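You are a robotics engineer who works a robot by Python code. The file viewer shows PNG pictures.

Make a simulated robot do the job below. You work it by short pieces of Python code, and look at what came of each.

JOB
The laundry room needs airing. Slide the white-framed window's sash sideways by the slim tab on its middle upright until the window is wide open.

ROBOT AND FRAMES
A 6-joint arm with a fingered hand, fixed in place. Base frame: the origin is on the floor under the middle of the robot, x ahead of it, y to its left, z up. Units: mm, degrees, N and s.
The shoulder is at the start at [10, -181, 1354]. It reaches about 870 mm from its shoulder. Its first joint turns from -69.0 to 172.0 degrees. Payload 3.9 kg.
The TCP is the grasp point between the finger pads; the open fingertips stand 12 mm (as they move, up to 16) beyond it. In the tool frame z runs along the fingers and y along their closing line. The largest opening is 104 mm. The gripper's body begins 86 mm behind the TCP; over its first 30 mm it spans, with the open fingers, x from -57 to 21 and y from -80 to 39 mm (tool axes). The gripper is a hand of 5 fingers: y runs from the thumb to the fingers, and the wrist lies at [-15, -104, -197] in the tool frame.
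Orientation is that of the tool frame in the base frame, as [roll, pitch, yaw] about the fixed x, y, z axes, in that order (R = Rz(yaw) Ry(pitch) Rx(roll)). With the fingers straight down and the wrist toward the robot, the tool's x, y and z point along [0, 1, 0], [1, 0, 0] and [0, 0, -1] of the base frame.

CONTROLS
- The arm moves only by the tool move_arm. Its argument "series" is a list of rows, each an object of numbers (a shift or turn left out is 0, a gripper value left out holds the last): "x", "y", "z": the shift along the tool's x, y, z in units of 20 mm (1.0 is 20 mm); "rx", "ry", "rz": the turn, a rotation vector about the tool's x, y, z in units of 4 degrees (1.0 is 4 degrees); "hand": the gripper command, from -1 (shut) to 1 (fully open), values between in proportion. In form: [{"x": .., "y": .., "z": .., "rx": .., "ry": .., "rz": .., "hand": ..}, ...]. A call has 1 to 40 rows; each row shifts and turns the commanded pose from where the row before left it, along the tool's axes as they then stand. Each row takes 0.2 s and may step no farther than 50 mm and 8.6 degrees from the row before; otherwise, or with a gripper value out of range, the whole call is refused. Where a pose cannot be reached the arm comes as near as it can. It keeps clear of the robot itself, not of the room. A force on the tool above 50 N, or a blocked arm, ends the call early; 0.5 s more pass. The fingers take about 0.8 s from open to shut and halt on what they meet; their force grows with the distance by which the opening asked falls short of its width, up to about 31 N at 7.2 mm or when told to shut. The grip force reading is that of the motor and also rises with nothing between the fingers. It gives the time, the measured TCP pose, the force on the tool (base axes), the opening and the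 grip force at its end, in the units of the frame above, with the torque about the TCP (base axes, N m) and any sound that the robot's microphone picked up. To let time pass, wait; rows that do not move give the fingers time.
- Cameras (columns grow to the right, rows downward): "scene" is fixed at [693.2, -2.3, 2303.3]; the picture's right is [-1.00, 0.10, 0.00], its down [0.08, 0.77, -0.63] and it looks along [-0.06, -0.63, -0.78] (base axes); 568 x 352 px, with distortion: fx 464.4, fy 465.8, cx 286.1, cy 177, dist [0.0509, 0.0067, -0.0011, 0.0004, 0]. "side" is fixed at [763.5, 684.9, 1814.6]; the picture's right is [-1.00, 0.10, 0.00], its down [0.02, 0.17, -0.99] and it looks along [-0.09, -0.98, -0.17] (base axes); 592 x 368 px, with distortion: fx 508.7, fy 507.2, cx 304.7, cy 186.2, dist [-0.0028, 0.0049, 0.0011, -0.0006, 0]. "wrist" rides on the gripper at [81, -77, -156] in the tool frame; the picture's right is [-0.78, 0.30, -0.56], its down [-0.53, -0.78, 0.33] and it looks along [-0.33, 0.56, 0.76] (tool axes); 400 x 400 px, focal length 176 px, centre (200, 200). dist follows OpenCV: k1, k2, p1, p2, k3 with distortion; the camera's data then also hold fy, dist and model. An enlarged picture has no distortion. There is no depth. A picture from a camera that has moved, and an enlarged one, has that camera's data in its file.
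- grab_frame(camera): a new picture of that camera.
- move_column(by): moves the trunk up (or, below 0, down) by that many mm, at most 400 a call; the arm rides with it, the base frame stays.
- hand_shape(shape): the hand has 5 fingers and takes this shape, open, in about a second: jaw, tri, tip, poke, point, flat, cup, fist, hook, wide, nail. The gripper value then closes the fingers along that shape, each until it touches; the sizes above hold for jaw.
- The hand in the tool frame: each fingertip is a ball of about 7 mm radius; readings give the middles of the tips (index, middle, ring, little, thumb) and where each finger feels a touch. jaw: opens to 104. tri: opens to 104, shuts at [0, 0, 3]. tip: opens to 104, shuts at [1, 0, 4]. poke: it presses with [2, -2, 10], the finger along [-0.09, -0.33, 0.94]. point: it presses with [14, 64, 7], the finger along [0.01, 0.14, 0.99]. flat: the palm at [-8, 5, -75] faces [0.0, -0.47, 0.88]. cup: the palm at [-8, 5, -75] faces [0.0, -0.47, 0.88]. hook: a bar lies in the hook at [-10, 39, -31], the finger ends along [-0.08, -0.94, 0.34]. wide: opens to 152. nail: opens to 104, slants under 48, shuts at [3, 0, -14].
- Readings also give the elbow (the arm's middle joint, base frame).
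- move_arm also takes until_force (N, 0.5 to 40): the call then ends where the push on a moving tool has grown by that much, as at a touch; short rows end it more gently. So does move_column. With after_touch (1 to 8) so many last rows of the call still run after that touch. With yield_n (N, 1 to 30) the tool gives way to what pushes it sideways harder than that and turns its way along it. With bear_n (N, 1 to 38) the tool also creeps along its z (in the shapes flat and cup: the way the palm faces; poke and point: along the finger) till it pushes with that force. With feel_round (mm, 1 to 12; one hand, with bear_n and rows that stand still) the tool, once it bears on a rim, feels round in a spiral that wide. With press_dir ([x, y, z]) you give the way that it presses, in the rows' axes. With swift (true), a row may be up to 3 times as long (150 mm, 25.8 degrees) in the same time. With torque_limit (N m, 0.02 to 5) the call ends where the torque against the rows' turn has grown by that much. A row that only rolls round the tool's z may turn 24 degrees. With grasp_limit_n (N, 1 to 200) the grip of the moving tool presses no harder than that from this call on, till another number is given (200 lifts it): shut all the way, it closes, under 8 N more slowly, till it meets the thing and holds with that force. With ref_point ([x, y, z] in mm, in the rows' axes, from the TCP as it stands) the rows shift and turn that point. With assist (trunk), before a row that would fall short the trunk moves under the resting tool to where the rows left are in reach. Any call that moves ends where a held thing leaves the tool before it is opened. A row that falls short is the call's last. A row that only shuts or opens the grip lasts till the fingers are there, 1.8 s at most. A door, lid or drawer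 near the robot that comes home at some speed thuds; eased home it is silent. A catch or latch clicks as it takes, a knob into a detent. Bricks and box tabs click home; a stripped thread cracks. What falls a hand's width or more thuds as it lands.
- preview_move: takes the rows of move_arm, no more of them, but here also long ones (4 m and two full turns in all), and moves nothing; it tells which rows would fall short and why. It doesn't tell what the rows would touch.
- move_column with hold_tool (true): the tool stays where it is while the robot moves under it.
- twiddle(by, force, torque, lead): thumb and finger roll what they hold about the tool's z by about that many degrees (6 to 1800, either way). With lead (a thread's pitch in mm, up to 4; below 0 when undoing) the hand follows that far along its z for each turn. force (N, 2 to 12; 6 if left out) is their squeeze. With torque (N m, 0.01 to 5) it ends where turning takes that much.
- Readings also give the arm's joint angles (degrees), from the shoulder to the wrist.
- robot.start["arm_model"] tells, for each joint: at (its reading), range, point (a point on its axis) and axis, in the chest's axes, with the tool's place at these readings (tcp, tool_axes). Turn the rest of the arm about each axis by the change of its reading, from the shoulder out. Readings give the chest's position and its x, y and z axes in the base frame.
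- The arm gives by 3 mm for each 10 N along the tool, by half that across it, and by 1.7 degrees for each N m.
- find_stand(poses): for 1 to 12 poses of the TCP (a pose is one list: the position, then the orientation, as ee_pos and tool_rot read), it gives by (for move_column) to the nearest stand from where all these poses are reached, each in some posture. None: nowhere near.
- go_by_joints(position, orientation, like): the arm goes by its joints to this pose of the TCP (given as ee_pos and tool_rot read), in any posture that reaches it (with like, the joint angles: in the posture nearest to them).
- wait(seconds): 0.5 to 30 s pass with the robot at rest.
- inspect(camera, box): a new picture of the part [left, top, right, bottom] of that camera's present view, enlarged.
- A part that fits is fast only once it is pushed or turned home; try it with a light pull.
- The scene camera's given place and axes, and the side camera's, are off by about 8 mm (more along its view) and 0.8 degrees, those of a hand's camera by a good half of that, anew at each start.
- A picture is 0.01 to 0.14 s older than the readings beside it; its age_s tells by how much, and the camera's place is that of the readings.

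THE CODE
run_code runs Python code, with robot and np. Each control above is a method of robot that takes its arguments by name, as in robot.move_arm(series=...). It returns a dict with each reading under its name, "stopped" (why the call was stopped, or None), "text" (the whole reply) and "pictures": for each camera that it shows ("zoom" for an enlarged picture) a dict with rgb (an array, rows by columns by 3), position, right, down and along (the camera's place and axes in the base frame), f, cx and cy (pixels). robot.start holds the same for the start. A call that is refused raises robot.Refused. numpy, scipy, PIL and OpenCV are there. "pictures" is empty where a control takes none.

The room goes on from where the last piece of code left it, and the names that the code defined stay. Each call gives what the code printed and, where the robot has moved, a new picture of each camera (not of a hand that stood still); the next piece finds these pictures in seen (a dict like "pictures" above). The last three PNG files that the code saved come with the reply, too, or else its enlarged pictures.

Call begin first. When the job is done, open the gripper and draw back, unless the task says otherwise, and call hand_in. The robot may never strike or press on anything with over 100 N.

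Request:
begin()

```text
The code runs in /workdir/runs/start0.
time_s: 0.0
ee_pos: [467.7, -392.7, 1539.4]
tool_rot: [180.0, 0.0, 90.1]
force: [0.8, -0.2, 1.0]
ft_torque: [-0.02, -0.04, 0.0]
width: 103.5
grasp_force: 0.0
shape: jaw
fingertips: [[6.1, 57.2, 3.1], [-11.5, 59.1, 4.2], [-28.3, 59.0, -0.4], [-42.9, 56.9, -19.7], [0.1, -59.5, 1.3]]
joint angles: [-8.4, 146.4, 0.0, 60.9, -24.5, 70.2, 163.3]
elbow: [81.5, -365.1, 1622.6]
trunk travel left (down, up): [-457.0, 0.0]
chest position: [-29.7, -4.5, 1353.4]
chest axes: [[1.0, -0.0004, -0.0004], [0.0004, 1.0, 0.0035], [0.0004, -0.0035, 1.0]]
at 0 s; pictures: scene, wrist, side
```

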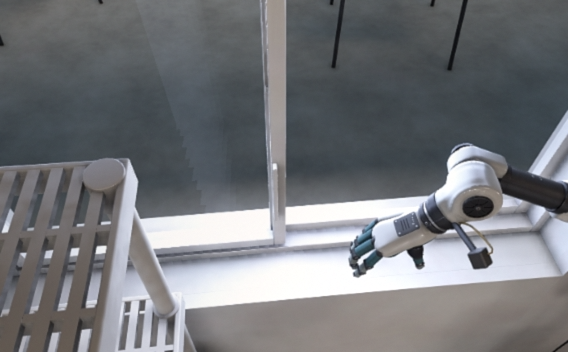

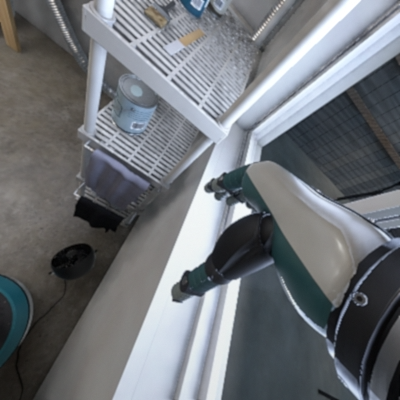

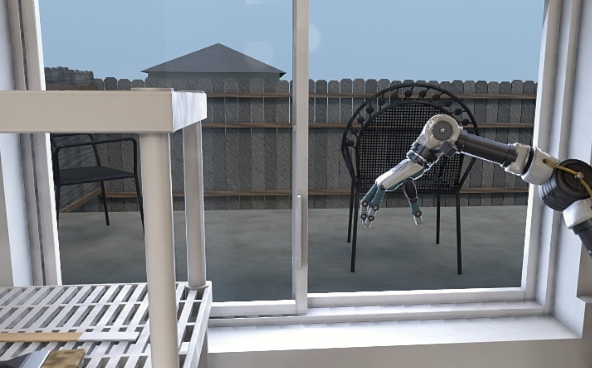

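```python
print({k:v for k,v in robot.start.items() if k not in ('pictures','text')})
for c,p in robot.start['pictures'].items():
    print(c,{k:v for k,v in p.items() if k!='rgb'})
a=robot.inspect(camera='scene',box=[230,140,330,270])
b=robot.inspect(camera='side',box=[250,170,350,340])
c=robot.inspect(camera='side',box=[0,0,592,368])
```

```text
{'stopped': None, 'time_s': 0.0, 'ee_pos': [467.7, -392.7, 1539.4], 'tool_rot': [180.0, 0.0, 90.1], 'force': [0.8, -0.2, 1.0], 'ft_torque': [-0.02, -0.04, 0.0], 'width': 103.5, 'grasp_force': 0.0, 'shape': 'jaw', 'fingertips': [[6.1, 57.2, 3.1], [-11.5, 59.1, 4.2], [-28.3, 59.0, -0.4], [-42.9, 56.9, -19.7], [0.1, -59.5, 1.3]], 'joint angles': [-8.4, 146.4, 0.0, 60.9, -24.5, 70.2, 163.3], 'elbow': [81.5, -365.1, 1622.6], 'trunk travel left (down, up)': [-457.0, 0.0], 'chest position': [-29.7, -4.5, 1353.4], 'chest axes': [[1.0, -0.0004, -0.0004], [0.0004, 1.0, 0.0035], [0.0004, -0.0035, 1.0]], 'arm_model': {'at': [-8.38, 146.36, 0.0, 60.94, -24.55, 70.19, 163.33], 'range': [[-66.0, 170.0], [-23.0, 147.0], [0.0, 0.0], [2.0, 144.0], [-164.0, 164.0], [-115.0, 115.0], [-172.0, 172.0]], 'point': [[39.5, -106.9, 1.4], [39.5, -176.6, 1.7], [51.5, -231.3, 83.7], [109.1, -359.0, 270.6], [187.5, -399.4, 320.8], [392.0, -395.4, 387.5], [425.1, -395.7, 343.6]], 'axis': [[0.0, -1.0, 0.0035], [-0.9894, 0.0005, 0.1454], [0.0, 0.0, 0.0], [0.0806, 0.8344, 0.5452], [0.9236, -0.2681, 0.2739], [0.229, 0.959, 0.1668], [0.6022, -0.0049, -0.7983]], 'slides': [False, False, False, False, False, False, False], 'tcp': [496.5, -381.6, 190.3], 'tool_axes': [[-0.0001, 1.0, -0.0062], [1.0, 0.0001, 0.0005], [0.0005, -0.0062, -1.0]]}}
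scene {'position': array([ 6.9320e+02, -2.3000e+00,  2.3033e+03]), 'right': array([-0.9952,  0.098 ,  0.    ]), 'down': array([ 0.0762,  0.7743, -0.6282]), 'along': array([-0.0615, -0.6252, -0.778 ]), 'f': 464.4, 'cx': 286.1, 'cy': 177.0, 'fy': 465.8, 'dist': array([ 0.0509,  0.0067, -0.0011,  0.0004,  0.    ]), 'model': 'radial', 'age_s': 0.025}
wrist {'position': array([ 391.3, -310.5, 1694.9]), 'right': array([ 0.2971, -0.7762,  0.556 ]), 'down': array([-0.777 , -0.535 , -0.3318]), 'along': array([ 0.555 , -0.3334, -0.7621]), 'f': 176.3, 'cx': 200.0, 'cy': 200.0, 'age_s': 0.033}
side {'position': array([ 763.5,  684.9, 1814.6]), 'right': array([-0.9954,  0.0955,  0.    ]), 'down': array([ 0.0164,  0.1712, -0.9851]), 'along': array([-0.0941, -0.9806, -0.172 ]), 'f': 508.7, 'cx': 304.7, 'cy': 186.2, 'fy': 507.2, 'dist': array([-0.0028,  0.0049,  0.0011, -0.0006,  0.    ]), 'model': 'radial', 'age_s': 0.027}
at 0 s; pictures: 002_zoom.png, 003_zoom.png, 004_zoom.png
```

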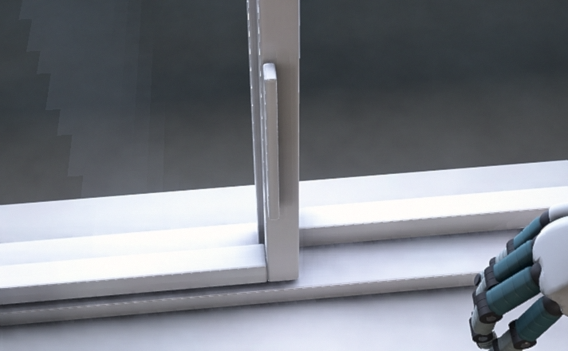

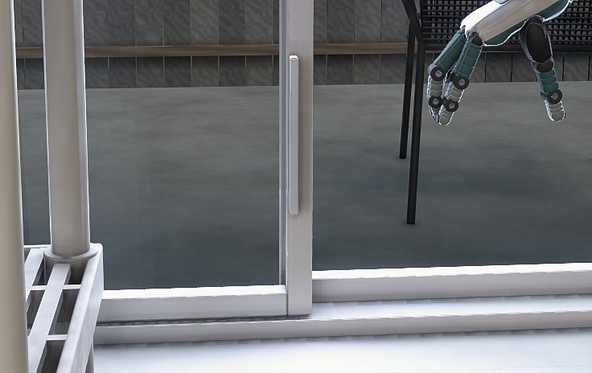

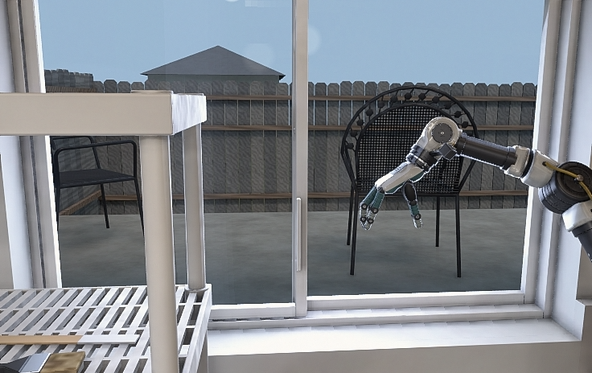

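```python
import cv2
from PIL import Image
def ray(p,u,v):
    if 'dist' in p and p.get('dist') is not None and np.any(p['dist']):
        K=np.array([[p['f'],0,p['cx']],[0,p.get('fy',p['f']),p['cy']],[0,0,1]])
        x,y=cv2.undistortPoints(np.array([[[u,v]]],float),K,np.array(p['dist']))[0,0]
    else:
        x=(u-p['cx'])/p['f']; y=(v-p['cy'])/p.get('fy',p['f'])
    d=np.array(p['along'])+x*np.array(p['right'])+y*np.array(p['down'])
    return np.array(p['position'],float),d/np.linalg.norm(d)
def tri(*rs):
    A=np.zeros((3,3));b=np.zeros(3)
    for o,d in rs:
        M=np.eye(3)-np.outer(d,d);A+=M;b+=M@o
    X=np.linalg.solve(A,b)
    return X.round(1),[round(float(np.linalg.norm(np.cross(X-o,d))),1) for o,d in rs]
def proj(p,X):
    d=np.array(X,float)-p['position'];z=d@p['along'];x=d@p['right']/z;y=d@p['down']/z
    if p.get('dist') is not None:
        k1,k2,p1,p2,k3=p['dist'];r=x*x+y*y;s=1+k1*r+k2*r*r
        x,y=x*s+2*p1*x*y+p2*(r+2*x*x),y*s+p1*(r+2*y*y)+2*p2*x*y
    return np.array([p['cx']+p['f']*x,p['cy']+p.get('fy',p['f'])*y]).round(1)
def onplane(r,ax,val):
    o,d=r;return (o+d*(val-o[ax])/d[ax]).round(1)
za=a['pictures']['zoom'];zb=b['pictures']['zoom']
print({k:v for k,v in za.items() if k!='rgb'},za['rgb'].shape)
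print('tab top',tri(ray(za,269,78),ray(zb,294,58)))
print('tab bot',tri(ray(za,274,219),ray(zb,294,214)))
print('stile bot right',tri(ray(za,298,279),ray(zb,311,314)))
print('stile bot left',tri(ray(za,268,281),ray(zb,288,315)))
S=robot.start['pictures']
from scipy.spatial.transform import Rotation as Ro
R0=Ro.from_euler('xyz',robot.start['tool_rot'],degrees=True).as_matrix()
for t in robot.start['fingertips']:
    X=np.array(robot.start['ee_pos'])+R0@t
    print(X.round(1),proj(S['scene'],X),proj(S['side'],X),proj(zb,X))
d=robot.inspect(camera='scene',box=[330,190,450,290])
e=robot.inspect(camera='side',box=[340,160,440,240])
f=robot.inspect(camera='side',box=[440,200,592,368])
```

```text
{'position': array([ 6.9320e+02, -2.3000e+00,  2.3033e+03]), 'right': array([-0.9952,  0.098 ,  0.    ]), 'down': array([ 0.0762,  0.7743, -0.6282]), 'along': array([-0.0615, -0.6252, -0.778 ]), 'f': 1259.3, 'cx': 300.5, 'cy': 99.8, 'age_s': 0.025} (351, 568, 3)
tab top (array([ 654.4, -625.2, 1557.7]), [1.9, 1.9])
tab bot (array([ 654.3, -624.8, 1362. ]), [1.4, 1.4])
stile bot right (array([ 631.1, -644.8, 1221.4]), [1.4, 1.4])
stile bot left (array([ 660.6, -645.7, 1221. ]), [1.6, 1.6])
[ 524.9 -386.5 1536.3] [357.5 271.5] [366.  225.5] [440.6 121.8]
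[ 526.8 -404.1 1535.2] [354.5 263.3] [363.5 224.1] [435.  118.6]
[ 526.7 -420.9 1539.8] [353.1 254. ] [362.  220.3] [431.8 110.3]
[ 524.7 -435.5 1559.1] [353.9 241.7] [361.8 210.6] [431.2  89. ]
[ 408.2 -392.7 1538.1] [419.9 262.6] [416.8 222.8] [551.8 115.9]
at 0 s; pictures: 005_zoom.png, 006_zoom.png, 007_zoom.png
```

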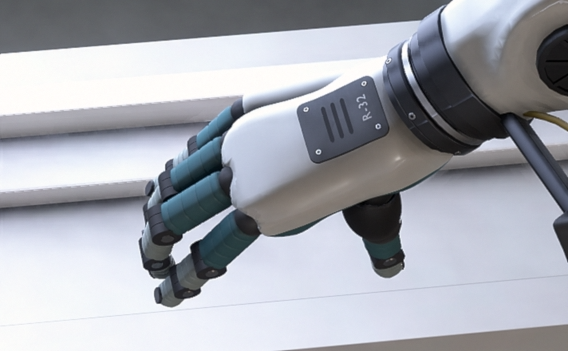

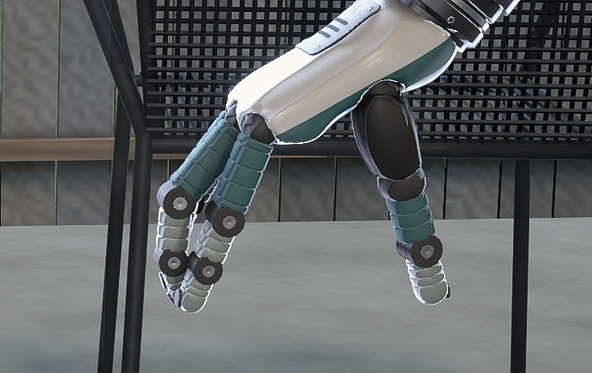

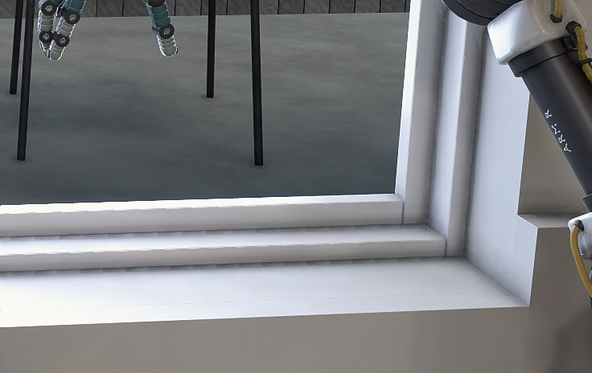

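```python
zd=d['pictures']['zoom'];ze=e['pictures']['zoom'];zf=f['pictures']['zoom']
for t in robot.start['fingertips']:
    X=np.array(robot.start['ee_pos'])+R0@t
    print(X.round(1),proj(zd,X),proj(ze,X))
print('index',tri(ray(zd,166,293),ray(ze,193,300)))
print('thumb',tri(ray(zd,390,265),ray(ze,432,292)))
g=robot.inspect(camera='scene',box=[440,150,568,300])
h=robot.inspect(camera='scene',box=[0,140,220,352])
i=robot.inspect(camera='side',box=[0,180,230,368])
```

```text
[ 524.9 -386.5 1536.3] [170.5 286.2] [184.4 305.4]
[ 526.8 -404.1 1535.2] [160.1 257.2] [172.6 298.7]
[ 526.7 -420.9 1539.8] [155.2 224.7] [165.7 281.1]
[ 524.7 -435.5 1559.1] [158.  181.5] [164.5 235.8]
[ 408.2 -392.7 1538.1] [388.8 254.1] [420.5 292.8]
index (array([ 525.5, -380.6, 1540.1]), [3.3, 3.3])
thumb (array([ 407.5, -385.1, 1539.9]), [2.4, 2.4])
at 0 s; pictures: 008_zoom.png, 009_zoom.png, 010_zoom.png
```

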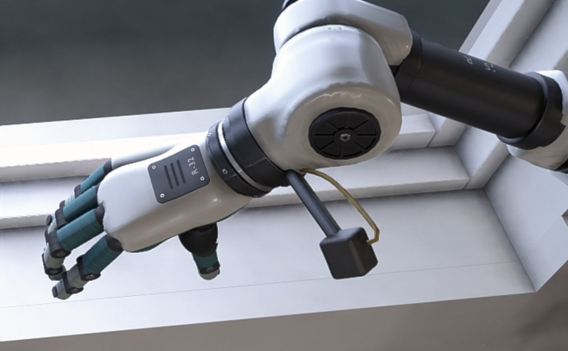

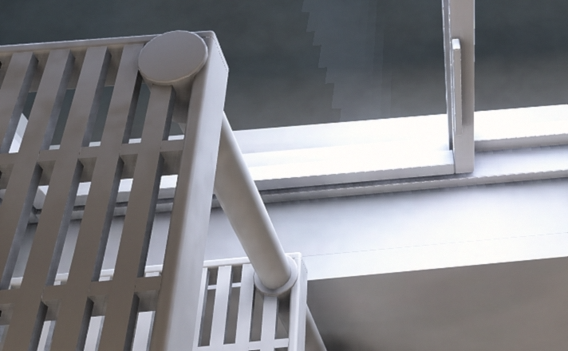

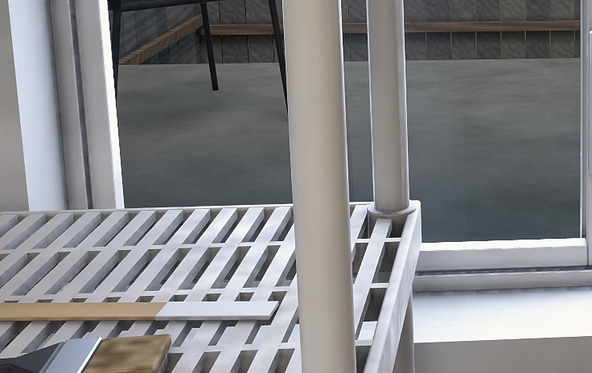

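```python
zg=g['pictures']['zoom'];zh=h['pictures']['zoom'];zi=i['pictures']['zoom']
print('sill front right corner',tri(ray(zg,535,291),ray(zf,529,306)))
print('sill back right corner',tri(ray(zg,483,187),ray(zf,466,257)))
print('frame bottom top-front right',tri(ray(zg,455,172),ray(zf,446,239)))
print('outer sash glass corner',tri(ray(zg,428,115),ray(zf,396,194)))
print('shelf top corner',tri(ray(zh,213,32),ray(S['side'],206,92)))
print('shelf 2 corner',tri(ray(zh,301,254),ray(zi,420,202)))
for uv in [(45,12),(40,100),(57,280),(30,100),(25,100),(535,200),(552,100)]:
    print(uv,onplane(ray(S['side'],*uv),1,-645))
print('sill edge', onplane(ray(zh,308,280),2,1180),onplane(ray(zh,567,260),2,1180),onplane(ray(zg,535,291),2,1180))
print('sash rail',onplane(ray(za,0,305),2,1221),onplane(ray(za,268,281),2,1221),onplane(ray(zh,33,213),2,1221))
print(robot.start['arm_model'])
```

```text
sill front right corner (array([ -85.6, -504.3, 1181.8]), [5.8, 5.8])
sill back right corner (array([ -88.1, -642.4, 1182.2]), [7.0, 7.0])
frame bottom top-front right (array([ -57.1, -652.9, 1202.8]), [13.8, 13.8])
outer sash glass corner (array([ -22.4, -709.5, 1246.4]), [7.1, 7.1])
shelf top corner (array([ 866.6, -437.4, 1826.3]), [1.5, 1.5])
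shelf 2 corner (array([ 869.5, -443.9, 1396.8]), [1.0, 1.0])
(45, 12) [1262.7 -645.  2018.6]
(40, 100) [1291.9 -645.  1809.3]
(57, 280) [1288.8 -645.  1342. ]
(30, 100) [1315.5 -645.  1809.3]
(25, 100) [1327.2 -645.  1809.3]
(535, 200) [ -13.3 -645.  1531.4]
(552, 100) [ -39.5 -645.  1809. ]
sill edge [ 898.1 -505.8 1180. ] [ 501.7 -499.2 1180. ] [ -80.5 -506.3 1180. ]
sash rail [ 924.8 -644.5 1221. ] [ 662.2 -645.8 1221. ] [1318.6 -638.8 1221. ]
{'at': [-8.38, 146.36, 0.0, 60.94, -24.55, 70.19, 163.33], 'range': [[-66.0, 170.0], [-23.0, 147.0], [0.0, 0.0], [2.0, 144.0], [-164.0, 164.0], [-115.0, 115.0], [-172.0, 172.0]], 'point': [[39.5, -106.9, 1.4], [39.5, -176.6, 1.7], [51.5, -231.3, 83.7], [109.1, -359.0, 270.6], [187.5, -399.4, 320.8], [392.0, -395.4, 387.5], [425.1, -395.7, 343.6]], 'axis': [[0.0, -1.0, 0.0035], [-0.9894, 0.0005, 0.1454], [0.0, 0.0, 0.0], [0.0806, 0.8344, 0.5452], [0.9236, -0.2681, 0.2739], [0.229, 0.959, 0.1668], [0.6022, -0.0049, -0.7983]], 'slides': [False, False, False, False, False, False, False], 'tcp': [496.5, -381.6, 190.3], 'tool_axes': [[-0.0001, 1.0, -0.0062], [1.0, 0.0001, 0.0005], [0.0005, -0.0062, -1.0]]}
at 0 s; pictures: none, as the robot has not moved
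```

```python
from scipy.optimize import least_squares
AM=robot.start['arm_model']
at=np.array(AM['at']);PT=np.array(AM['point']);AX=np.array(AM['axis']);RG=np.array(AM['range'])
CH=np.array(robot.start['chest position']);CA=np.array(robot.start['chest axes']).T
def fk(q,ch=CH,ca=CA):
    R=np.eye(3);t=np.zeros(3);pts=[]
    for i in range(7):
        pts.append(ch+ca@(R@PT[i]+t))
        if i==2: continue
        Ri=Ro.from_rotvec(AX[i]/np.linalg.norm(AX[i])*np.radians(q[i]-at[i])).as_matrix()
        t=t+R@(PT[i]-Ri@PT[i]);R=R@Ri
    return ch+ca@(R@np.array(AM['tcp'])+t),ca@R@np.array(AM['tool_axes']).T,np.array(pts)
print(fk(at))
idx=[0,1,3,4,5,6]
def ik(p,R,q0,ch=CH,ca=CA):
    def fn(v):
        q=np.zeros(7);q[idx]=v
        P,RR,_=fk(q,ch,ca)
        return np.r_[P-p,200*Ro.from_matrix(RR@R.T).as_rotvec()]
    s=least_squares(fn,np.clip(np.array(q0)[idx],RG[idx,0]+.01,RG[idx,1]-.01),bounds=(RG[idx,0],RG[idx,1]),max_nfev=60)
    q=np.zeros(7);q[idx]=s.x
    return q,np.linalg.norm(s.fun)
def allik(p,R,ch=CH,n=14):
    rng=np.random.default_rng(0);out=[]
    for k in range(n):
        q,e=ik(p,R,rng.uniform(RG[:,0],RG[:,1]),ch)
        if e<1 and not any(np.abs(q-o).max()<3 for o in out): out.append(q)
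    return out
RA=np.array([[0,0,-1],[1,0,0],[0,-1,0]],float).T
RB=np.array([[0,0,1],[-1,0,0],[0,-1,0]],float).T
import time;t0=time.time()
for nm,R in (('A',RA),('B',RB)):
  for dz in (0,-200):
    for x in (654,450,200,0):
        for q in allik(np.array([x,-630,1460.]),R,CH+[0,0,dz],n=10):
            pts=fk(q,CH+[0,0,dz])[2]
            print(nm,dz,x,q.round(0),'elbow',pts[3].round(0),'wrist',pts[5].round(0))
print(time.time()-t0)
```

```text
(array([ 466.72348, -386.96465, 1542.1658 ]), array([[ 2.97520000e-04,  1.00000024e+00,  9.75200000e-05],
       [ 1.00002174e+00, -3.01750000e-04, -2.70020000e-03],
       [-2.69996000e-03,  1.00350000e-04, -1.00002190e+00]]), array([[   9.7578 , -111.4207 , 1354.41005],
       [   9.73004, -181.12175, 1354.4661 ],
       [  21.74096, -236.11355, 1436.26985],
       [  79.36464, -364.49074, 1622.69986],
       [ 157.76856, -405.0978 , 1672.7271 ],
       [ 362.29684, -401.41305, 1739.3593 ],
       [ 395.37916, -401.57264, 1695.44501]]))
A 0 654 [ 77.  32.   0.  55. 152.  50. 117.] elbow [ 288. -359. 1319.] wrist [ 550. -433. 1475.]
A 0 654 [ 79.  23.   0.  37. -51. -41. -42.] elbow [ 315. -308. 1323.] wrist [ 550. -433. 1475.]
A 0 450 [  -3.  129.    0.   98. -146.   60. -170.] elbow [  51. -438. 1561.] wrist [ 346. -433. 1475.]
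A 0 450 [ 43.  49.   0. 103. -13. -76. -52.] elbow [ 178. -431. 1215.] wrist [ 346. -433. 1475.]
A 0 450 [ -2. 106.   0. 108.  12. -70.   7.] elbow [  43. -500. 1442.] wrist [ 346. -433. 1475.]
A -200 450 [ 90.  29.   0.  75. -25. -76. -84.] elbow [ 299. -342. 1184.] wrist [ 346. -433. 1475.]
A -200 450 [  -3.  146.    0.   68. -108.   43.  156.] elbow [  52. -367. 1426.] wrist [ 346. -433. 1475.]
A -200 450 [ -1. 136.   0.  89.  46. -53.   0.] elbow [  42. -410. 1393.] wrist [ 346. -433. 1475.]
A -200 200 [  86.   62.    0.  112.    9. -110.  -84.] elbow [ 167. -473. 1174.] wrist [  96. -433. 1475.]
A -200 200 [  63.  113.    0.  100. -125.   80.  120.] elbow [ -92. -486. 1240.] wrist [  96. -433. 1475.]
A -200 200 [ 67.  89.   0. 117.  33. -99. -57.] elbow [  29. -512. 1179.] wrist [  96. -433. 1475.]
A -200 0 [  94.  116.    0.   97. -116.   95.   94.] elbow [-138. -478. 1175.] wrist [-104. -433. 1475.]
A -200 0 [  98.   96.    0.  118.   48. -114.  -76.] elbow [ -29. -510. 1179.] wrist [-104. -433. 1475.]
B 0 450 [ 71.  27.   0.  63.  87. 104. -48.] elbow [ 299. -332. 1288.] wrist [ 554. -433. 1445.]
B -200 200 [ 78.  50.   0. 105. 101. 101. -95.] elbow [ 224. -435. 1139.] wrist [ 304. -433. 1445.]
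13.239225387573242
at 0 s; pictures: none, as the robot has not moved
```

```python
AXn=np.array([a/np.linalg.norm(a) if np.linalg.norm(a)>0 else a for a in AX])
Ks=[np.array([[0,-a[2],a[1]],[a[2],0,-a[0]],[-a[1],a[0],0]]) for a in AXn];K2=[k@k for k in Ks]
TA=np.array(AM['tool_axes']).T;TC=np.array(AM['tcp'])
def fk2(q,ch=CH,ca=CA):
    R=ca.copy();t=ch.copy();pts=np.zeros((7,3));ax=np.zeros((7,3))
    for i in range(7):
        pts[i]=R@PT[i]+t;ax[i]=R@AXn[i]
        if i==2: continue
        th=np.radians(q[i]-at[i]);Ri=np.eye(3)+np.sin(th)*Ks[i]+(1-np.cos(th))*K2[i]
        t=t+R@(PT[i]-Ri@PT[i]);R=R@Ri
    return R@TC+t,R@TA,pts,ax
def logR(M):
    v=np.array([M[2,1]-M[1,2],M[0,2]-M[2,0],M[1,0]-M[0,1]])/2;s=np.linalg.norm(v);c=(np.trace(M)-1)/2
    return v if s<1e-9 else v/s*np.arctan2(s,c)
def ik2(p,R,q0,ch=CH,ca=CA,it=30):
    q=np.array(q0,float)
    for k in range(it):
        P,RR,pts,ax=fk2(q,ch,ca)
        e=np.r_[p-P,200*logR(R@RR.T)];n=np.linalg.norm(e)
        if n<0.3:break
        J=np.vstack([np.cross(ax[idx],P-pts[idx]).T,200*ax[idx].T])
        dq=np.degrees(np.linalg.solve(J.T@J+(5+n*2)*np.eye(6),J.T@e))
        m=np.abs(dq).max()
        if m>25:dq*=25/m
        q[idx]=np.clip(q[idx]+dq,RG[idx,0],RG[idx,1])
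    return q,n,pts,ax
def allik2(p,R,ch=CH,ca=CA,n=12):
    rng=np.random.default_rng(0);out=[]
    for k in range(n):
        q,e,_,_=ik2(p,R,rng.uniform(RG[:,0],RG[:,1]),ch,ca)
        if e<1 and not any(np.abs(q-o).max()<3 for o in out): out.append(q)
    return out
def Rt(pitch,yaw=0,base=RA):  # pitch>0: fingers downwards
    return Ro.from_euler('z',yaw,degrees=True).as_matrix()@Ro.from_euler('x',pitch,degrees=True).as_matrix()@base
print(Rt(30))
t0=time.time()
for dz in (0,-100):
 for pit in (-30,-15,0,15,30,45):
  for z in (1400,1520):
    ch=CH+[0,0,dz];R=Rt(pit)
    for q in allik2(np.array([654,-632.,z]),R,ch,n=10):
        q0=q.copy();last=654;ql=q
        for x in range(634,-20,-20):
            q2,e,pts,_=ik2(np.array([x,-632.,z]),R,q,ch,it=12)
            if e>1 or np.abs(q2-q).max()>25:break
            q=q2;last=x
        print(dz,pit,z,q0.round(0),'to',last,q.round(0),'elbow',fk2(q,ch)[2][3].round(0))
print(time.time()-t0)
```

```text
[[ 0.         1.         0.       ]
 [ 0.5        0.        -0.8660254]
 [-0.8660254  0.        -0.5      ]]
0 -30 1400 [  61.   31.    0.   36. -110.  -27.    8.] to 454 [  9.  63.   0.  96. -47. -53. -16.] elbow [  62. -476. 1210.]
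0 -30 1520 [ 75.  29.   0.  33. -98. -22. -12.] to 434 [ 22.  69.   0. 102. -28. -55. -35.] elbow [  81. -491. 1257.]
0 -30 1520 [-56. 145.   0.  49.  11. -50.  39.] to 434 [  6.  88.   0. 102. -24. -61. -14.] elbow [  41. -512. 1344.]
0 -15 1400 [ 64.  26.   0.  40. -75. -31. -20.] to 454 [ 18.  58.   0. 102. -29. -61. -30.] elbow [  92. -462. 1197.]
0 -15 1520 [ 81.  24.   0.  33. -68. -31. -36.] to 414 [ 31.  66.   0. 108. -11. -69. -44.] elbow [ 104. -485. 1257.]
0 0 1400 [ 70.  24.   0.  41. -52. -40. -36.] to 434 [ 19.  66.   0. 109.  -9. -74. -26.] elbow [  80. -484. 1238.]
0 0 1400 [-55. 147.   0.  60.  35. -44.  43.] to 434 [  3.  85.   0. 111.  -2. -74.  -5.] elbow [  41. -511. 1329.]
0 0 1520 [ 90.  22.   0.  25. -55. -39. -43.] to 394 [ 46.  60.   0. 109.  -1. -85. -52.] elbow [ 148. -469. 1261.]
0 15 1400 [ 77.  34.   0.  51. 160.  56. 122.] to 634 [ 72.  36.   0.  59. 164.  61. 122.] elbow [ 273. -377. 1301.]
0 15 1400 [ 78.  23.   0.  37. -38. -49. -42.] to 434 [ 33.  60.   0. 108.   3. -85. -34.] elbow [ 127. -467. 1231.]
0 15 1520 [106.  29.   0.  20. 146.  49. 120.] to 594 [ 86.  36.   0.  58. 164.  69. 111.] elbow [ 278. -376. 1366.]
0 30 1400 [ 89.  34.   0.  34. 164.  59. 124.] to 654 [ 89.  34.   0.  34. 164.  59. 124.] elbow [ 285. -365. 1382.]
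0 30 1400 [ 92.  23.   0.  21. -31. -52. -40.] to 414 [ 37.  68.   0. 108.  22. -93. -26.] elbow [ 108. -488. 1273.]
-100 -30 1400 [ 72.  30.   0.  34. -99. -22.  -9.] to 434 [  9.  80.   0. 102. -29. -59. -19.] elbow [  48. -507. 1203.]
-100 -30 1400 [-58. 145.   0.  50.  11. -52.  40.] to 434 [ 12.  77.   0. 102. -29. -58. -22.] elbow [  54. -504. 1189.]
-100 -30 1520 [  94.   28.    0.   16. -108.  -19.  -10.] to 654 [  94.   28.    0.   16. -108.  -19.  -10.] elbow [ 299. -337. 1306.]
-100 -15 1400 [ 77.  25.   0.  35. -68. -31. -35.] to 434 [ 34.  58.   0. 105. -17. -66. -49.] elbow [ 133. -462. 1127.]
-100 -15 1400 [-52. 147.   0.  54.  27. -45.  36.] to 434 [  4.  96.   0. 107.  -5. -69.  -7.] elbow [  37. -510. 1290.]
-100 -15 1520 [117.  25.   0.   3. 108.  27. 132.] to 654 [117.  25.   0.   3. 108.  27. 132.] elbow [ 262. -323. 1417.]
-100 0 1400 [ 86.  22.   0.  30. -53. -40. -43.] to 394 [ 31.  74.   0. 113.   5. -82. -35.] elbow [  81. -500. 1194.]
-100 15 1400 [ 97.  30.   0.  32. 152.  53. 118.] to 614 [ 86.  35.   0.  54. 162.  65. 113.] elbow [ 283. -370. 1264.]
-100 15 1400 [105.  21.   0.   3. -53. -41. -35.] to 654 [105.  21.   0.   3. -53. -41. -35.] elbow [ 300. -301. 1363.]
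2.8693125247955322
at 0 s; pictures: none, as the robot has not moved
```

```python
def wall_d(P):
    # signed distance to the wall with its recess (x>-88, z>1181, back at y=-645)
    x,y,z=P
    def box(dy,dw):
        return np.hypot(max(dy,0),max(dw,0)) if (dy>0 or dw>0) else max(dy,dw)
    return min(box(y+503,z-1182),box(y+503,x+86),y+645)
def armclear(pts):
    seg=[pts[1]+(pts[3]-pts[1])*t for t in (.5,.75,1)]+[pts[3]+(pts[4]-pts[3])*t for t in (.5,1)]+[pts[4]+(pts[5]-pts[4])*t for t in (.33,.66,1)]
    return min(wall_d(p) for p in seg)
t0=time.time()
for z in (1420,1510):
  for x,yaw in ((654,0),(550,0),(450,0),(350,0),(250,0),(150,0),(150,-30),(50,-30),(-35,-30)):
    for dz in (0,-100,-200,-300,-400):
        ch=CH+[0,0,dz]
        for q in allik2(np.array([x,-632.,z]),Rt(5,yaw),ch,n=8):
            pts=fk2(q,ch)[2];c=armclear(pts)
            mg=min((q[idx]-RG[idx,0]).min(),(RG[idx,1]-q[idx]).min())
            if c>90 and q[5]<0: print(z,x,yaw,dz,q.round(0),'elbow',pts[3].round(0),'clear',round(c),'margin',round(mg))
print(time.time()-t0)
```

```text
1420 654 0 0 [ 75.  23.   0.  39. -46. -44. -41.] elbow [ 312. -310. 1306.] clear 208 margin 37
1420 654 0 -100 [ 95.  21.   0.  19. -53. -41. -42.] elbow [ 314. -301. 1311.] clear 208 margin 17
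1420 550 0 0 [ 56.  32.   0.  78. -26. -63. -54.] elbow [ 259. -356. 1221.] clear 148 margin 52
1420 550 0 -100 [ 74.  28.   0.  69. -28. -65. -64.] elbow [ 298. -337. 1201.] clear 158 margin 50
1420 550 0 -200 [ 94.  24.   0.  51. -33. -62. -70.] elbow [ 310. -314. 1205.] clear 177 margin 47
1420 450 0 -100 [ 62.  41.   0.  95. -13. -82. -65.] elbow [ 244. -398. 1163.] clear 100 margin 33
1420 450 0 -200 [ 85.  31.   0.  79. -22. -81. -79.] elbow [ 294. -354. 1160.] clear 138 margin 34
1420 450 0 -300 [108.  24.   0.  54. -31. -73. -83.] elbow [ 288. -317. 1175.] clear 170 margin 42
1420 350 0 -200 [ 80.  43.   0.  98. -10. -96. -81.] elbow [ 252. -408. 1144.] clear 90 margin 19
1420 350 0 -300 [105.  30.   0.  74. -24. -89. -93.] elbow [ 279. -346. 1160.] clear 146 margin 26
1420 350 0 -400 [130.  22.   0.  39. -37. -76. -91.] elbow [ 224. -305. 1176.] clear 181 margin 37
1420 250 0 -300 [ 109.   36.    0.   86.  -20. -102. -101.] elbow [ 255. -374. 1170.] clear 125 margin 13
1420 250 0 -400 [ 132.   25.    0.   55.  -34.  -89. -103.] elbow [ 214. -320. 1176.] clear 172 margin 26
1420 150 0 -300 [ 118.   39.    0.   92.  -19. -112. -111.] elbow [ 221. -391. 1202.] clear 114 margin 3
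1420 150 0 -400 [ 139.   26.    0.   61.  -34.  -97. -113.] elbow [ 181. -328. 1198.] clear 147 margin 18
1420 150 0 -400 [ 35. 146.   0.  82.  87. -63. -49.] elbow [-125. -366. 1195.] clear 111 margin 1
1420 150 -30 -300 [ 108.   35.    0.   84.  -50.  -92. -100.] elbow [ 260. -369. 1167.] clear 127 margin 23
1420 150 -30 -400 [129.  25.   0.  54. -63. -81. -95.] elbow [ 223. -320. 1168.] clear 169 margin 34
1420 50 -30 -300 [ 117.   38.    0.   90.  -47.  -97. -114.] elbow [ 227. -387. 1199.] clear 118 margin 18
1420 50 -30 -400 [ 137.   26.    0.   61.  -61.  -84. -109.] elbow [ 191. -329. 1190.] clear 168 margin 31
1420 50 -30 -400 [ 35. 145.   0.  85.  63. -84. -37.] elbow [-122. -369. 1195.] clear 114 margin 2
1420 -35 -30 -300 [ 129.   39.    0.   90.  -48.  -97. -126.] elbow [ 192. -388. 1240.] clear 109 margin 18
1420 -35 -30 -400 [ 146.   27.    0.   61.  -62.  -85. -118.] elbow [ 149. -330. 1217.] clear 109 margin 24
1420 -35 -30 -400 [ 45. 145.   0.  85.  63. -85. -47.] elbow [-161. -370. 1168.] clear 103 margin 2
1510 654 0 0 [ 92.  21.   0.  23. -51. -42. -43.] elbow [ 316. -302. 1397.] clear 208 margin 21
1510 550 0 0 [ 72.  29.   0.  70. -27. -65. -64.] elbow [ 295. -339. 1292.] clear 197 margin 50
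1510 550 0 -100 [ 92.  24.   0.  53. -33. -63. -69.] elbow [ 311. -316. 1293.] clear 208 margin 47
1510 550 0 -200 [124.  20.   0.   5. -52. -48. -58.] elbow [ 250. -297. 1353.] clear 208 margin 3
1510 450 0 0 [ 59.  42.   0.  96. -13. -82. -64.] elbow [ 236. -403. 1255.] clear 123 margin 33
1510 450 0 -100 [ 83.  32.   0.  81. -21. -81. -78.] elbow [ 291. -358. 1249.] clear 160 margin 34
1510 450 0 -200 [105.  25.   0.  57. -30. -74. -83.] elbow [ 291. -320. 1263.] clear 200 margin 41
1510 350 0 -100 [ 77.  45.   0. 100.  -8. -96. -78.] elbow [ 244. -416. 1233.] clear 101 margin 19
1510 350 0 -200 [103.  31.   0.  77. -23. -90. -93.] elbow [ 280. -351. 1248.] clear 166 margin 25
1510 350 0 -300 [127.  23.   0.  44. -35. -77. -92.] elbow [ 235. -308. 1263.] clear 208 margin 38
1510 250 0 -200 [ 107.   37.    0.   89.  -18. -103. -100.] elbow [ 254. -381. 1258.] clear 144 margin 12
1510 250 0 -300 [ 129.   26.    0.   59.  -32.  -90. -103.] elbow [ 222. -324. 1266.] clear 198 margin 25
1510 250 0 -300 [ 23. 146.   0.  80.  83. -56. -38.] elbow [ -68. -364. 1321.] clear 136 margin 1
1510 150 0 -200 [ 116.   41.    0.   94.  -17. -113. -110.] elbow [ 220. -399. 1290.] clear 147 margin 2
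1510 150 0 -300 [ 137.   27.    0.   65.  -33.  -99. -113.] elbow [ 188. -333. 1290.] clear 147 margin 16
1510 150 0 -300 [ 37. 144.   0.  85.  84. -64. -47.] elbow [-130. -374. 1286.] clear 107 margin 3
1510 150 -30 -200 [ 106.   36.    0.   86.  -48.  -93. -100.] elbow [ 260. -375. 1256.] clear 147 margin 22
1510 150 -30 -300 [127.  26.   0.  58. -61. -82. -96.] elbow [ 230. -324. 1258.] clear 195 margin 33
1510 150 -30 -300 [ 22. 147.   0.  82.  64. -81. -27.] elbow [ -65. -363. 1322.] clear 140 margin 0
1510 50 -30 -200 [ 115.   40.    0.   92.  -45.  -98. -113.] elbow [ 227. -394. 1288.] clear 152 margin 17
1510 50 -30 -300 [ 135.   27.    0.   65.  -60.  -85. -110.] elbow [ 198. -333. 1282.] clear 170 margin 30
1510 50 -30 -300 [ 37. 144.   0.  87.  61. -85. -36.] elbow [-125. -377. 1287.] clear 108 margin 3
1510 50 -30 -400 [163.  21.   0.  13. -78. -74. -86.] elbow [  73. -297. 1259.] clear 170 margin 7
1510 -35 -30 -200 [ 127.   40.    0.   92.  -46.  -99. -126.] elbow [ 193. -396. 1330.] clear 109 margin 16
1510 -35 -30 -300 [ 144.   28.    0.   65.  -61.  -86. -119.] elbow [ 156. -334. 1310.] clear 109 margin 26
1510 -35 -30 -300 [ 47. 144.   0.  88.  62. -87. -46.] elbow [-164. -377. 1259.] clear 101 margin 3
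7.79610538482666
at 0 s; pictures: none, as the robot has not moved
```

```python
def Rof(r): return Ro.from_euler('xyz',r['tool_rot'],degrees=True).as_matrix()
def eul(R): return [float(v) for v in Ro.from_matrix(R).as_euler('xyz',degrees=True)]
HANDPTS=np.array([[0,0,10],[0,70,10],[0,-68,10],[-50,70,0],[81,-77,-156],[-15,-104,-197],[-57,39,-86],[21,-80,-86]],float)
def sweep(qa,qb,ch=CH):
    for t in np.linspace(0,1,9):
        q=qa+(qb-qa)*t;P,R,pts,_=fk2(q,ch)
        H=P+HANDPTS@R.T
        print(round(t,2),P.round(0),'elb',pts[3].round(0),'wr',pts[5].round(0),'arm',round(armclear(pts)),'hand',round(min(wall_d(h) for h in H)),'xmax',H[:,0].max().round())
for tgt in ([520,-330,1520.],[560,-450,1500.]):
    qb,e,_,_=ik2(np.array(tgt),Rt(5),[70,20,0,70,-30,-60,-55]);print(tgt,qb.round(0),e)
    sweep(at,qb)
```

```text
[520, -330, 1520.0] [ 68. -13.   0.  89. -67. -81. -69.] 0.0019035427782530816
0.0 [ 467. -387. 1542.] elb [  79. -364. 1623.] wr [ 362. -401. 1739.] arm 216 hand 201 xmax 537.0
0.12 [ 478. -506. 1535.] elb [  35. -447. 1552.] wr [ 307. -520. 1677.] arm 125 hand 107 xmax 550.0
0.25 [ 498. -594. 1515.] elb [  21. -498. 1452.] wr [ 285. -588. 1583.] arm 57 hand 18 xmax 553.0
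0.38 [ 521. -645. 1494.] elb [  45. -511. 1346.] wr [ 302. -600. 1487.] arm 45 hand -41 xmax 569.0
0.5 [ 544. -655. 1479.] elb [ 101. -485. 1256.] wr [ 351. -561. 1416.] arm 76 hand -51 xmax 590.0
0.62 [ 560. -623. 1471.] elb [ 177. -422. 1199.] wr [ 409. -479. 1390.] arm 66 hand -11 xmax 611.0
0.75 [ 565. -553. 1474.] elb [ 253. -330. 1184.] wr [ 452. -369. 1412.] arm 161 hand 74 xmax 623.0
0.88 [ 554. -451. 1491.] elb [ 306. -220. 1210.] wr [ 459. -249. 1473.] arm 284 hand 181 xmax 619.0
1.0 [ 520. -330. 1520.] elb [ 320. -106. 1264.] wr [ 416. -135. 1552.] arm 381 hand 305 xmax 590.0
[560, -450, 1500.0] [ 68.   5.   0.  83. -49. -76. -64.] 0.012732546281311341
0.0 [ 467. -387. 1542.] elb [  79. -364. 1623.] wr [ 362. -401. 1739.] arm 216 hand 201 xmax 537.0
0.12 [ 477. -496. 1554.] elb [  35. -439. 1562.] wr [ 304. -511. 1695.] arm 134 hand 116 xmax 548.0
0.25 [ 487. -589. 1556.] elb [  17. -490. 1477.] wr [ 273. -582. 1620.] arm 63 hand 24 xmax 542.0
0.38 [ 496. -659. 1547.] elb [  31. -511. 1384.] wr [ 278. -612. 1536.] arm 33 hand -53 xmax 543.0
0.5 [ 505. -698. 1528.] elb [  75. -502. 1299.] wr [ 314. -599. 1467.] arm 46 hand -92 xmax 551.0
0.62 [ 518. -697. 1502.] elb [ 143. -463. 1239.] wr [ 369. -548. 1428.] arm 70 hand -82 xmax 569.0
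0.75 [ 537. -652. 1482.] elb [ 218. -397. 1212.] wr [ 423. -466. 1429.] arm 102 hand -23 xmax 595.0
0.88 [ 555. -566. 1479.] elb [ 284. -311. 1220.] wr [ 457. -365. 1467.] arm 194 hand 66 xmax 620.0
1.0 [ 560. -450. 1500.] elb [ 326. -213. 1258.] wr [ 456. -255. 1532.] arm 300 hand 185 xmax 630.0
at 0 s; pictures: none, as the robot has not moved
```

```python
from scipy.optimize import minimize
qb,e,_,_=ik2(np.array([560,-430,1500.]),Rt(5),[70,20,0,70,-30,-60,-55])
N=10
def cost_q(q):
    P,R,pts,_=fk2(q);H=P+HANDPTS@R.T;c=0
    c+=max(0,125-armclear(pts))**2
    for h in H:
        c+=max(0,170-wall_d(h))**2+max(0,h[0]-720)**2+max(0,250-h[0])**2+max(0,h[1]+80)**2+max(0,1300-h[2])**2+max(0,h[2]-1850)**2
    return c
def path(v): 
    Q=np.zeros((N+1,7));Q[0]=at;Q[-1]=qb;Q[1:-1][:,idx]=v.reshape(N-1,6);return Q
def cost(v):
    Q=path(v);return np.sum(np.diff(Q,axis=0)**2)+sum(cost_q(q) for q in Q[1:-1])*0.5
def grad(v):
    Q=path(v);G=2*(2*Q[1:-1]-Q[:-2]-Q[2:])[:,idx]
    for k in range(1,N):
        c0=cost_q(Q[k])
        for jj,j in enumerate(idx):
            q=Q[k].copy();q[j]+=1e-3;G[k-1,jj]+=0.5*(cost_q(q)-c0)/1e-3
    return G.ravel()
Q0=np.linspace(at,qb,N+1);Q0[:,3]+=30*np.sin(np.linspace(0,np.pi,N+1))
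bnds=[(RG[j,0]+3,RG[j,1]-3 if j!=3 else 125) for k in range(N-1) for j in idx]
t0=time.time()
s=minimize(cost,Q0[1:-1][:,idx].ravel(),jac=grad,bounds=bnds,method='L-BFGS-B',options=dict(maxiter=120))
Q=path(s.x);print(s.fun,time.time()-t0)
for k,q in enumerate(Q):
    P,R,pts,_=fk2(q);H=P+HANDPTS@R.T
    print(q.round(0),P.round(0),'elb',pts[3].round(0),'wr',pts[5].round(0),'arm',round(armclear(pts)),'hand',round(min(wall_d(h) for h in H)),'z',R[:,2].round(2))
```

```text
11314.626610533593 2.7893123626708984
[ -8. 146.   0.  61. -25.  70. 163.] [ 467. -387. 1542.] elb [  79. -364. 1623.] wr [ 362. -401. 1739.] arm 216 hand 201 z [ 0. -0. -1.]
[ -3. 132.   0.  73. -28.  58. 141.] [ 471. -424. 1477.] elb [  52. -428. 1573.] wr [ 346. -460. 1659.] arm 157 hand 185 z [ 0.16 -0.06 -0.98]
[  2. 117.   0.  84. -31.  46. 119.] [ 485. -417. 1427.] elb [  34. -475. 1508.] wr [ 333. -476. 1579.] arm 123 hand 169 z [ 0.42 -0.08 -0.9 ]
[ 10. 100.   0.  93. -34.  33.  97.] [ 505. -394. 1429.] elb [  28. -507. 1419.] wr [ 317. -476. 1518.] arm 114 hand 169 z [ 0.76 -0.04 -0.65]
[ 25.  88.   0. 100. -37.  20.  74.] [ 499. -375. 1539.] elb [  41. -512. 1357.] wr [ 290. -454. 1528.] arm 120 hand 191 z [ 0.99 -0.09 -0.14]
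[ 39.  76.   0. 103. -40.   8.  52.] [ 457. -392. 1660.] elb [  82. -503. 1313.] wr [ 270. -440. 1547.] arm 131 hand 191 z [ 0.89 -0.25  0.38]
[ 54.  64.   0. 105. -43.  -5.  30.] [ 374. -412. 1760.] elb [ 142. -480. 1294.] wr [ 249. -417. 1574.] arm 114 hand 169 z [ 0.54 -0.45  0.71]
[ 58.  41.   0. 107. -46. -18.   7.] [ 397. -423. 1738.] elb [ 238. -397. 1247.] wr [ 300. -363. 1545.] arm 124 hand 168 z [ 0.37 -0.69  0.63]
[ 61.  21.   0. 103. -48. -35. -16.] [ 464. -442. 1676.] elb [ 294. -301. 1232.] wr [ 355. -310. 1532.] arm 208 hand 166 z [ 0.3  -0.9   0.32]
[ 64.  11.   0.  93. -50. -56. -40.] [ 528. -457. 1586.] elb [ 316. -243. 1241.] wr [ 409. -276. 1531.] arm 266 hand 169 z [ 0.14 -0.99  0.03]
[ 68.   3.   0.  83. -52. -76. -64.] [ 560. -430. 1500.] elb [ 327. -196. 1257.] wr [ 456. -235. 1532.] arm 316 hand 205 z [-0.   -1.   -0.09]
at 0 s; pictures: none, as the robot has not moved
```

```python
def show(r):
    print('t',r['time_s'],'pos',r['ee_pos'],'rot',r['tool_rot'],'F',r['force'],'w',r['width'],'g',r['grasp_force'],'q',r['joint angles'],'stop',r['stopped'])
def gojq(q,ch=CH,ca=CA):
    P,R,_,_=fk2(q,ch,ca)
    r=robot.go_by_joints(position=[float(v) for v in P],orientation=eul(R),like=[float(v) for v in q]);show(r);return r
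for k in (1,2,3):
    r=gojq(Q[k])
    if r['stopped'] or np.abs(np.array(r['joint angles'])-Q[k]).max()>12: print('deviates',Q[k].round(0));break
print(r['text'])
```

```text
t 2.0 pos [470.8, -424.6, 1476.9] rot [172.1, 6.2, 108.4] F [0.1, 0.3, 0.0] w 103.5 g 0.0 q [-2.9, 132.4, 0.0, 73.0, -27.8, 57.9, 141.8] stop None
t 3.3 pos [483.6, -417.5, 1427.6] rot [162.1, 18.8, 123.9] F [-0.1, -0.4, 0.1] w 103.5 g 0.0 q [2.6, 118.0, 0.0, 84.9, -31.5, 45.1, 119.8] stop None
t 4.7 pos [504.5, -394.5, 1429.2] rot [144.4, 36.7, 126.8] F [0.8, -0.3, -0.8] w 103.9 g 0.1 q [10.7, 100.9, 0.0, 93.9, -35.2, 32.6, 97.8] stop None
time_s: 4.7
ee_pos: [504.5, -394.5, 1429.2]
tool_rot: [144.4, 36.7, 126.8]
force: [0.8, -0.3, -0.8]
ft_torque: [0.02, 0.02, -0.03]
width: 103.9
grasp_force: 0.1
shape: jaw
fingertips: [[6.1, 57.2, 3.1], [-11.5, 59.1, 4.2], [-28.3, 59.0, -0.4], [-42.9, 56.9, -19.7], [0.1, -59.5, 1.3]]
joint angles: [10.7, 100.9, 0.0, 93.9, -35.2, 32.6, 97.8]
elbow: [25.9, -504.5, 1421.9]
trunk travel left (down, up): [-457.0, 0.0]
chest position: [-30.4, -6.5, 1353.5]
chest axes: [[1.0, 0.0, -0.0002], [0.0, 1.0, 0.0039], [0.0002, -0.0039, 1.0]]
at 5 s; pictures: scene, wrist, side
```

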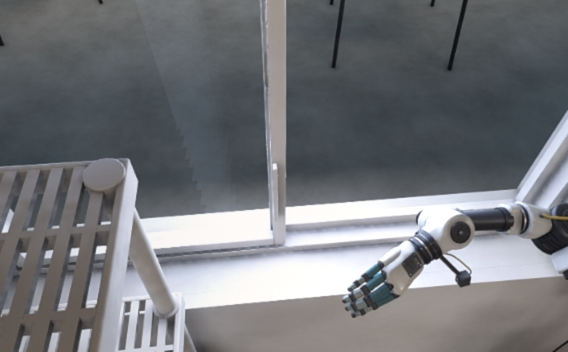

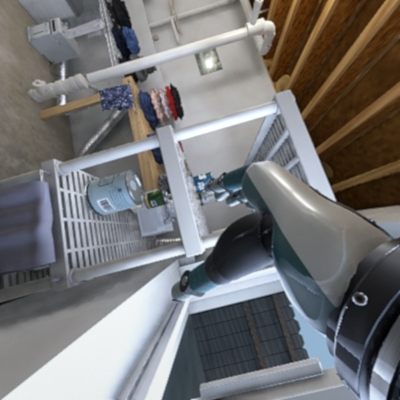

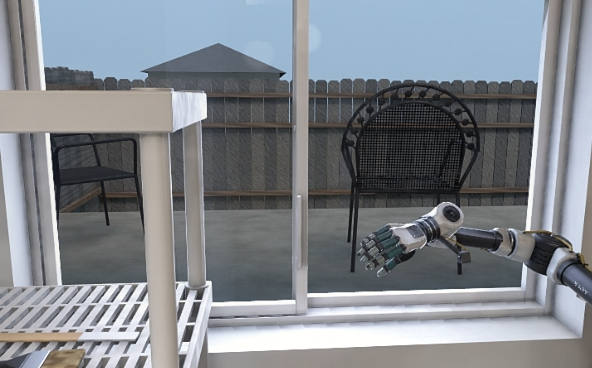

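```python
W1=seen['wrist']
z1=robot.inspect(camera='wrist',box=[180,330,360,400])['pictures']['zoom']
for k in range(4,11):
    r=gojq(Q[k])
    if r['stopped'] or np.abs(np.array(r['joint angles'])-Q[k]).max()>12: print('deviates',Q[k].round(0));break
```

```text
t 10.6 pos [499.0, -375.7, 1539.1] rot [106.5, 58.7, 98.7] F [-0.3, -0.8, 0.4] w 103.9 g 0.1 q [25.3, 111.2, 0.0, 111.7, 162.7, -7.8, -103.2] stop None
deviates [ 25.  88.   0. 100. -37.  20.  74.]
at 11 s; pictures: scene, wrist, side, 015_zoom.png
```

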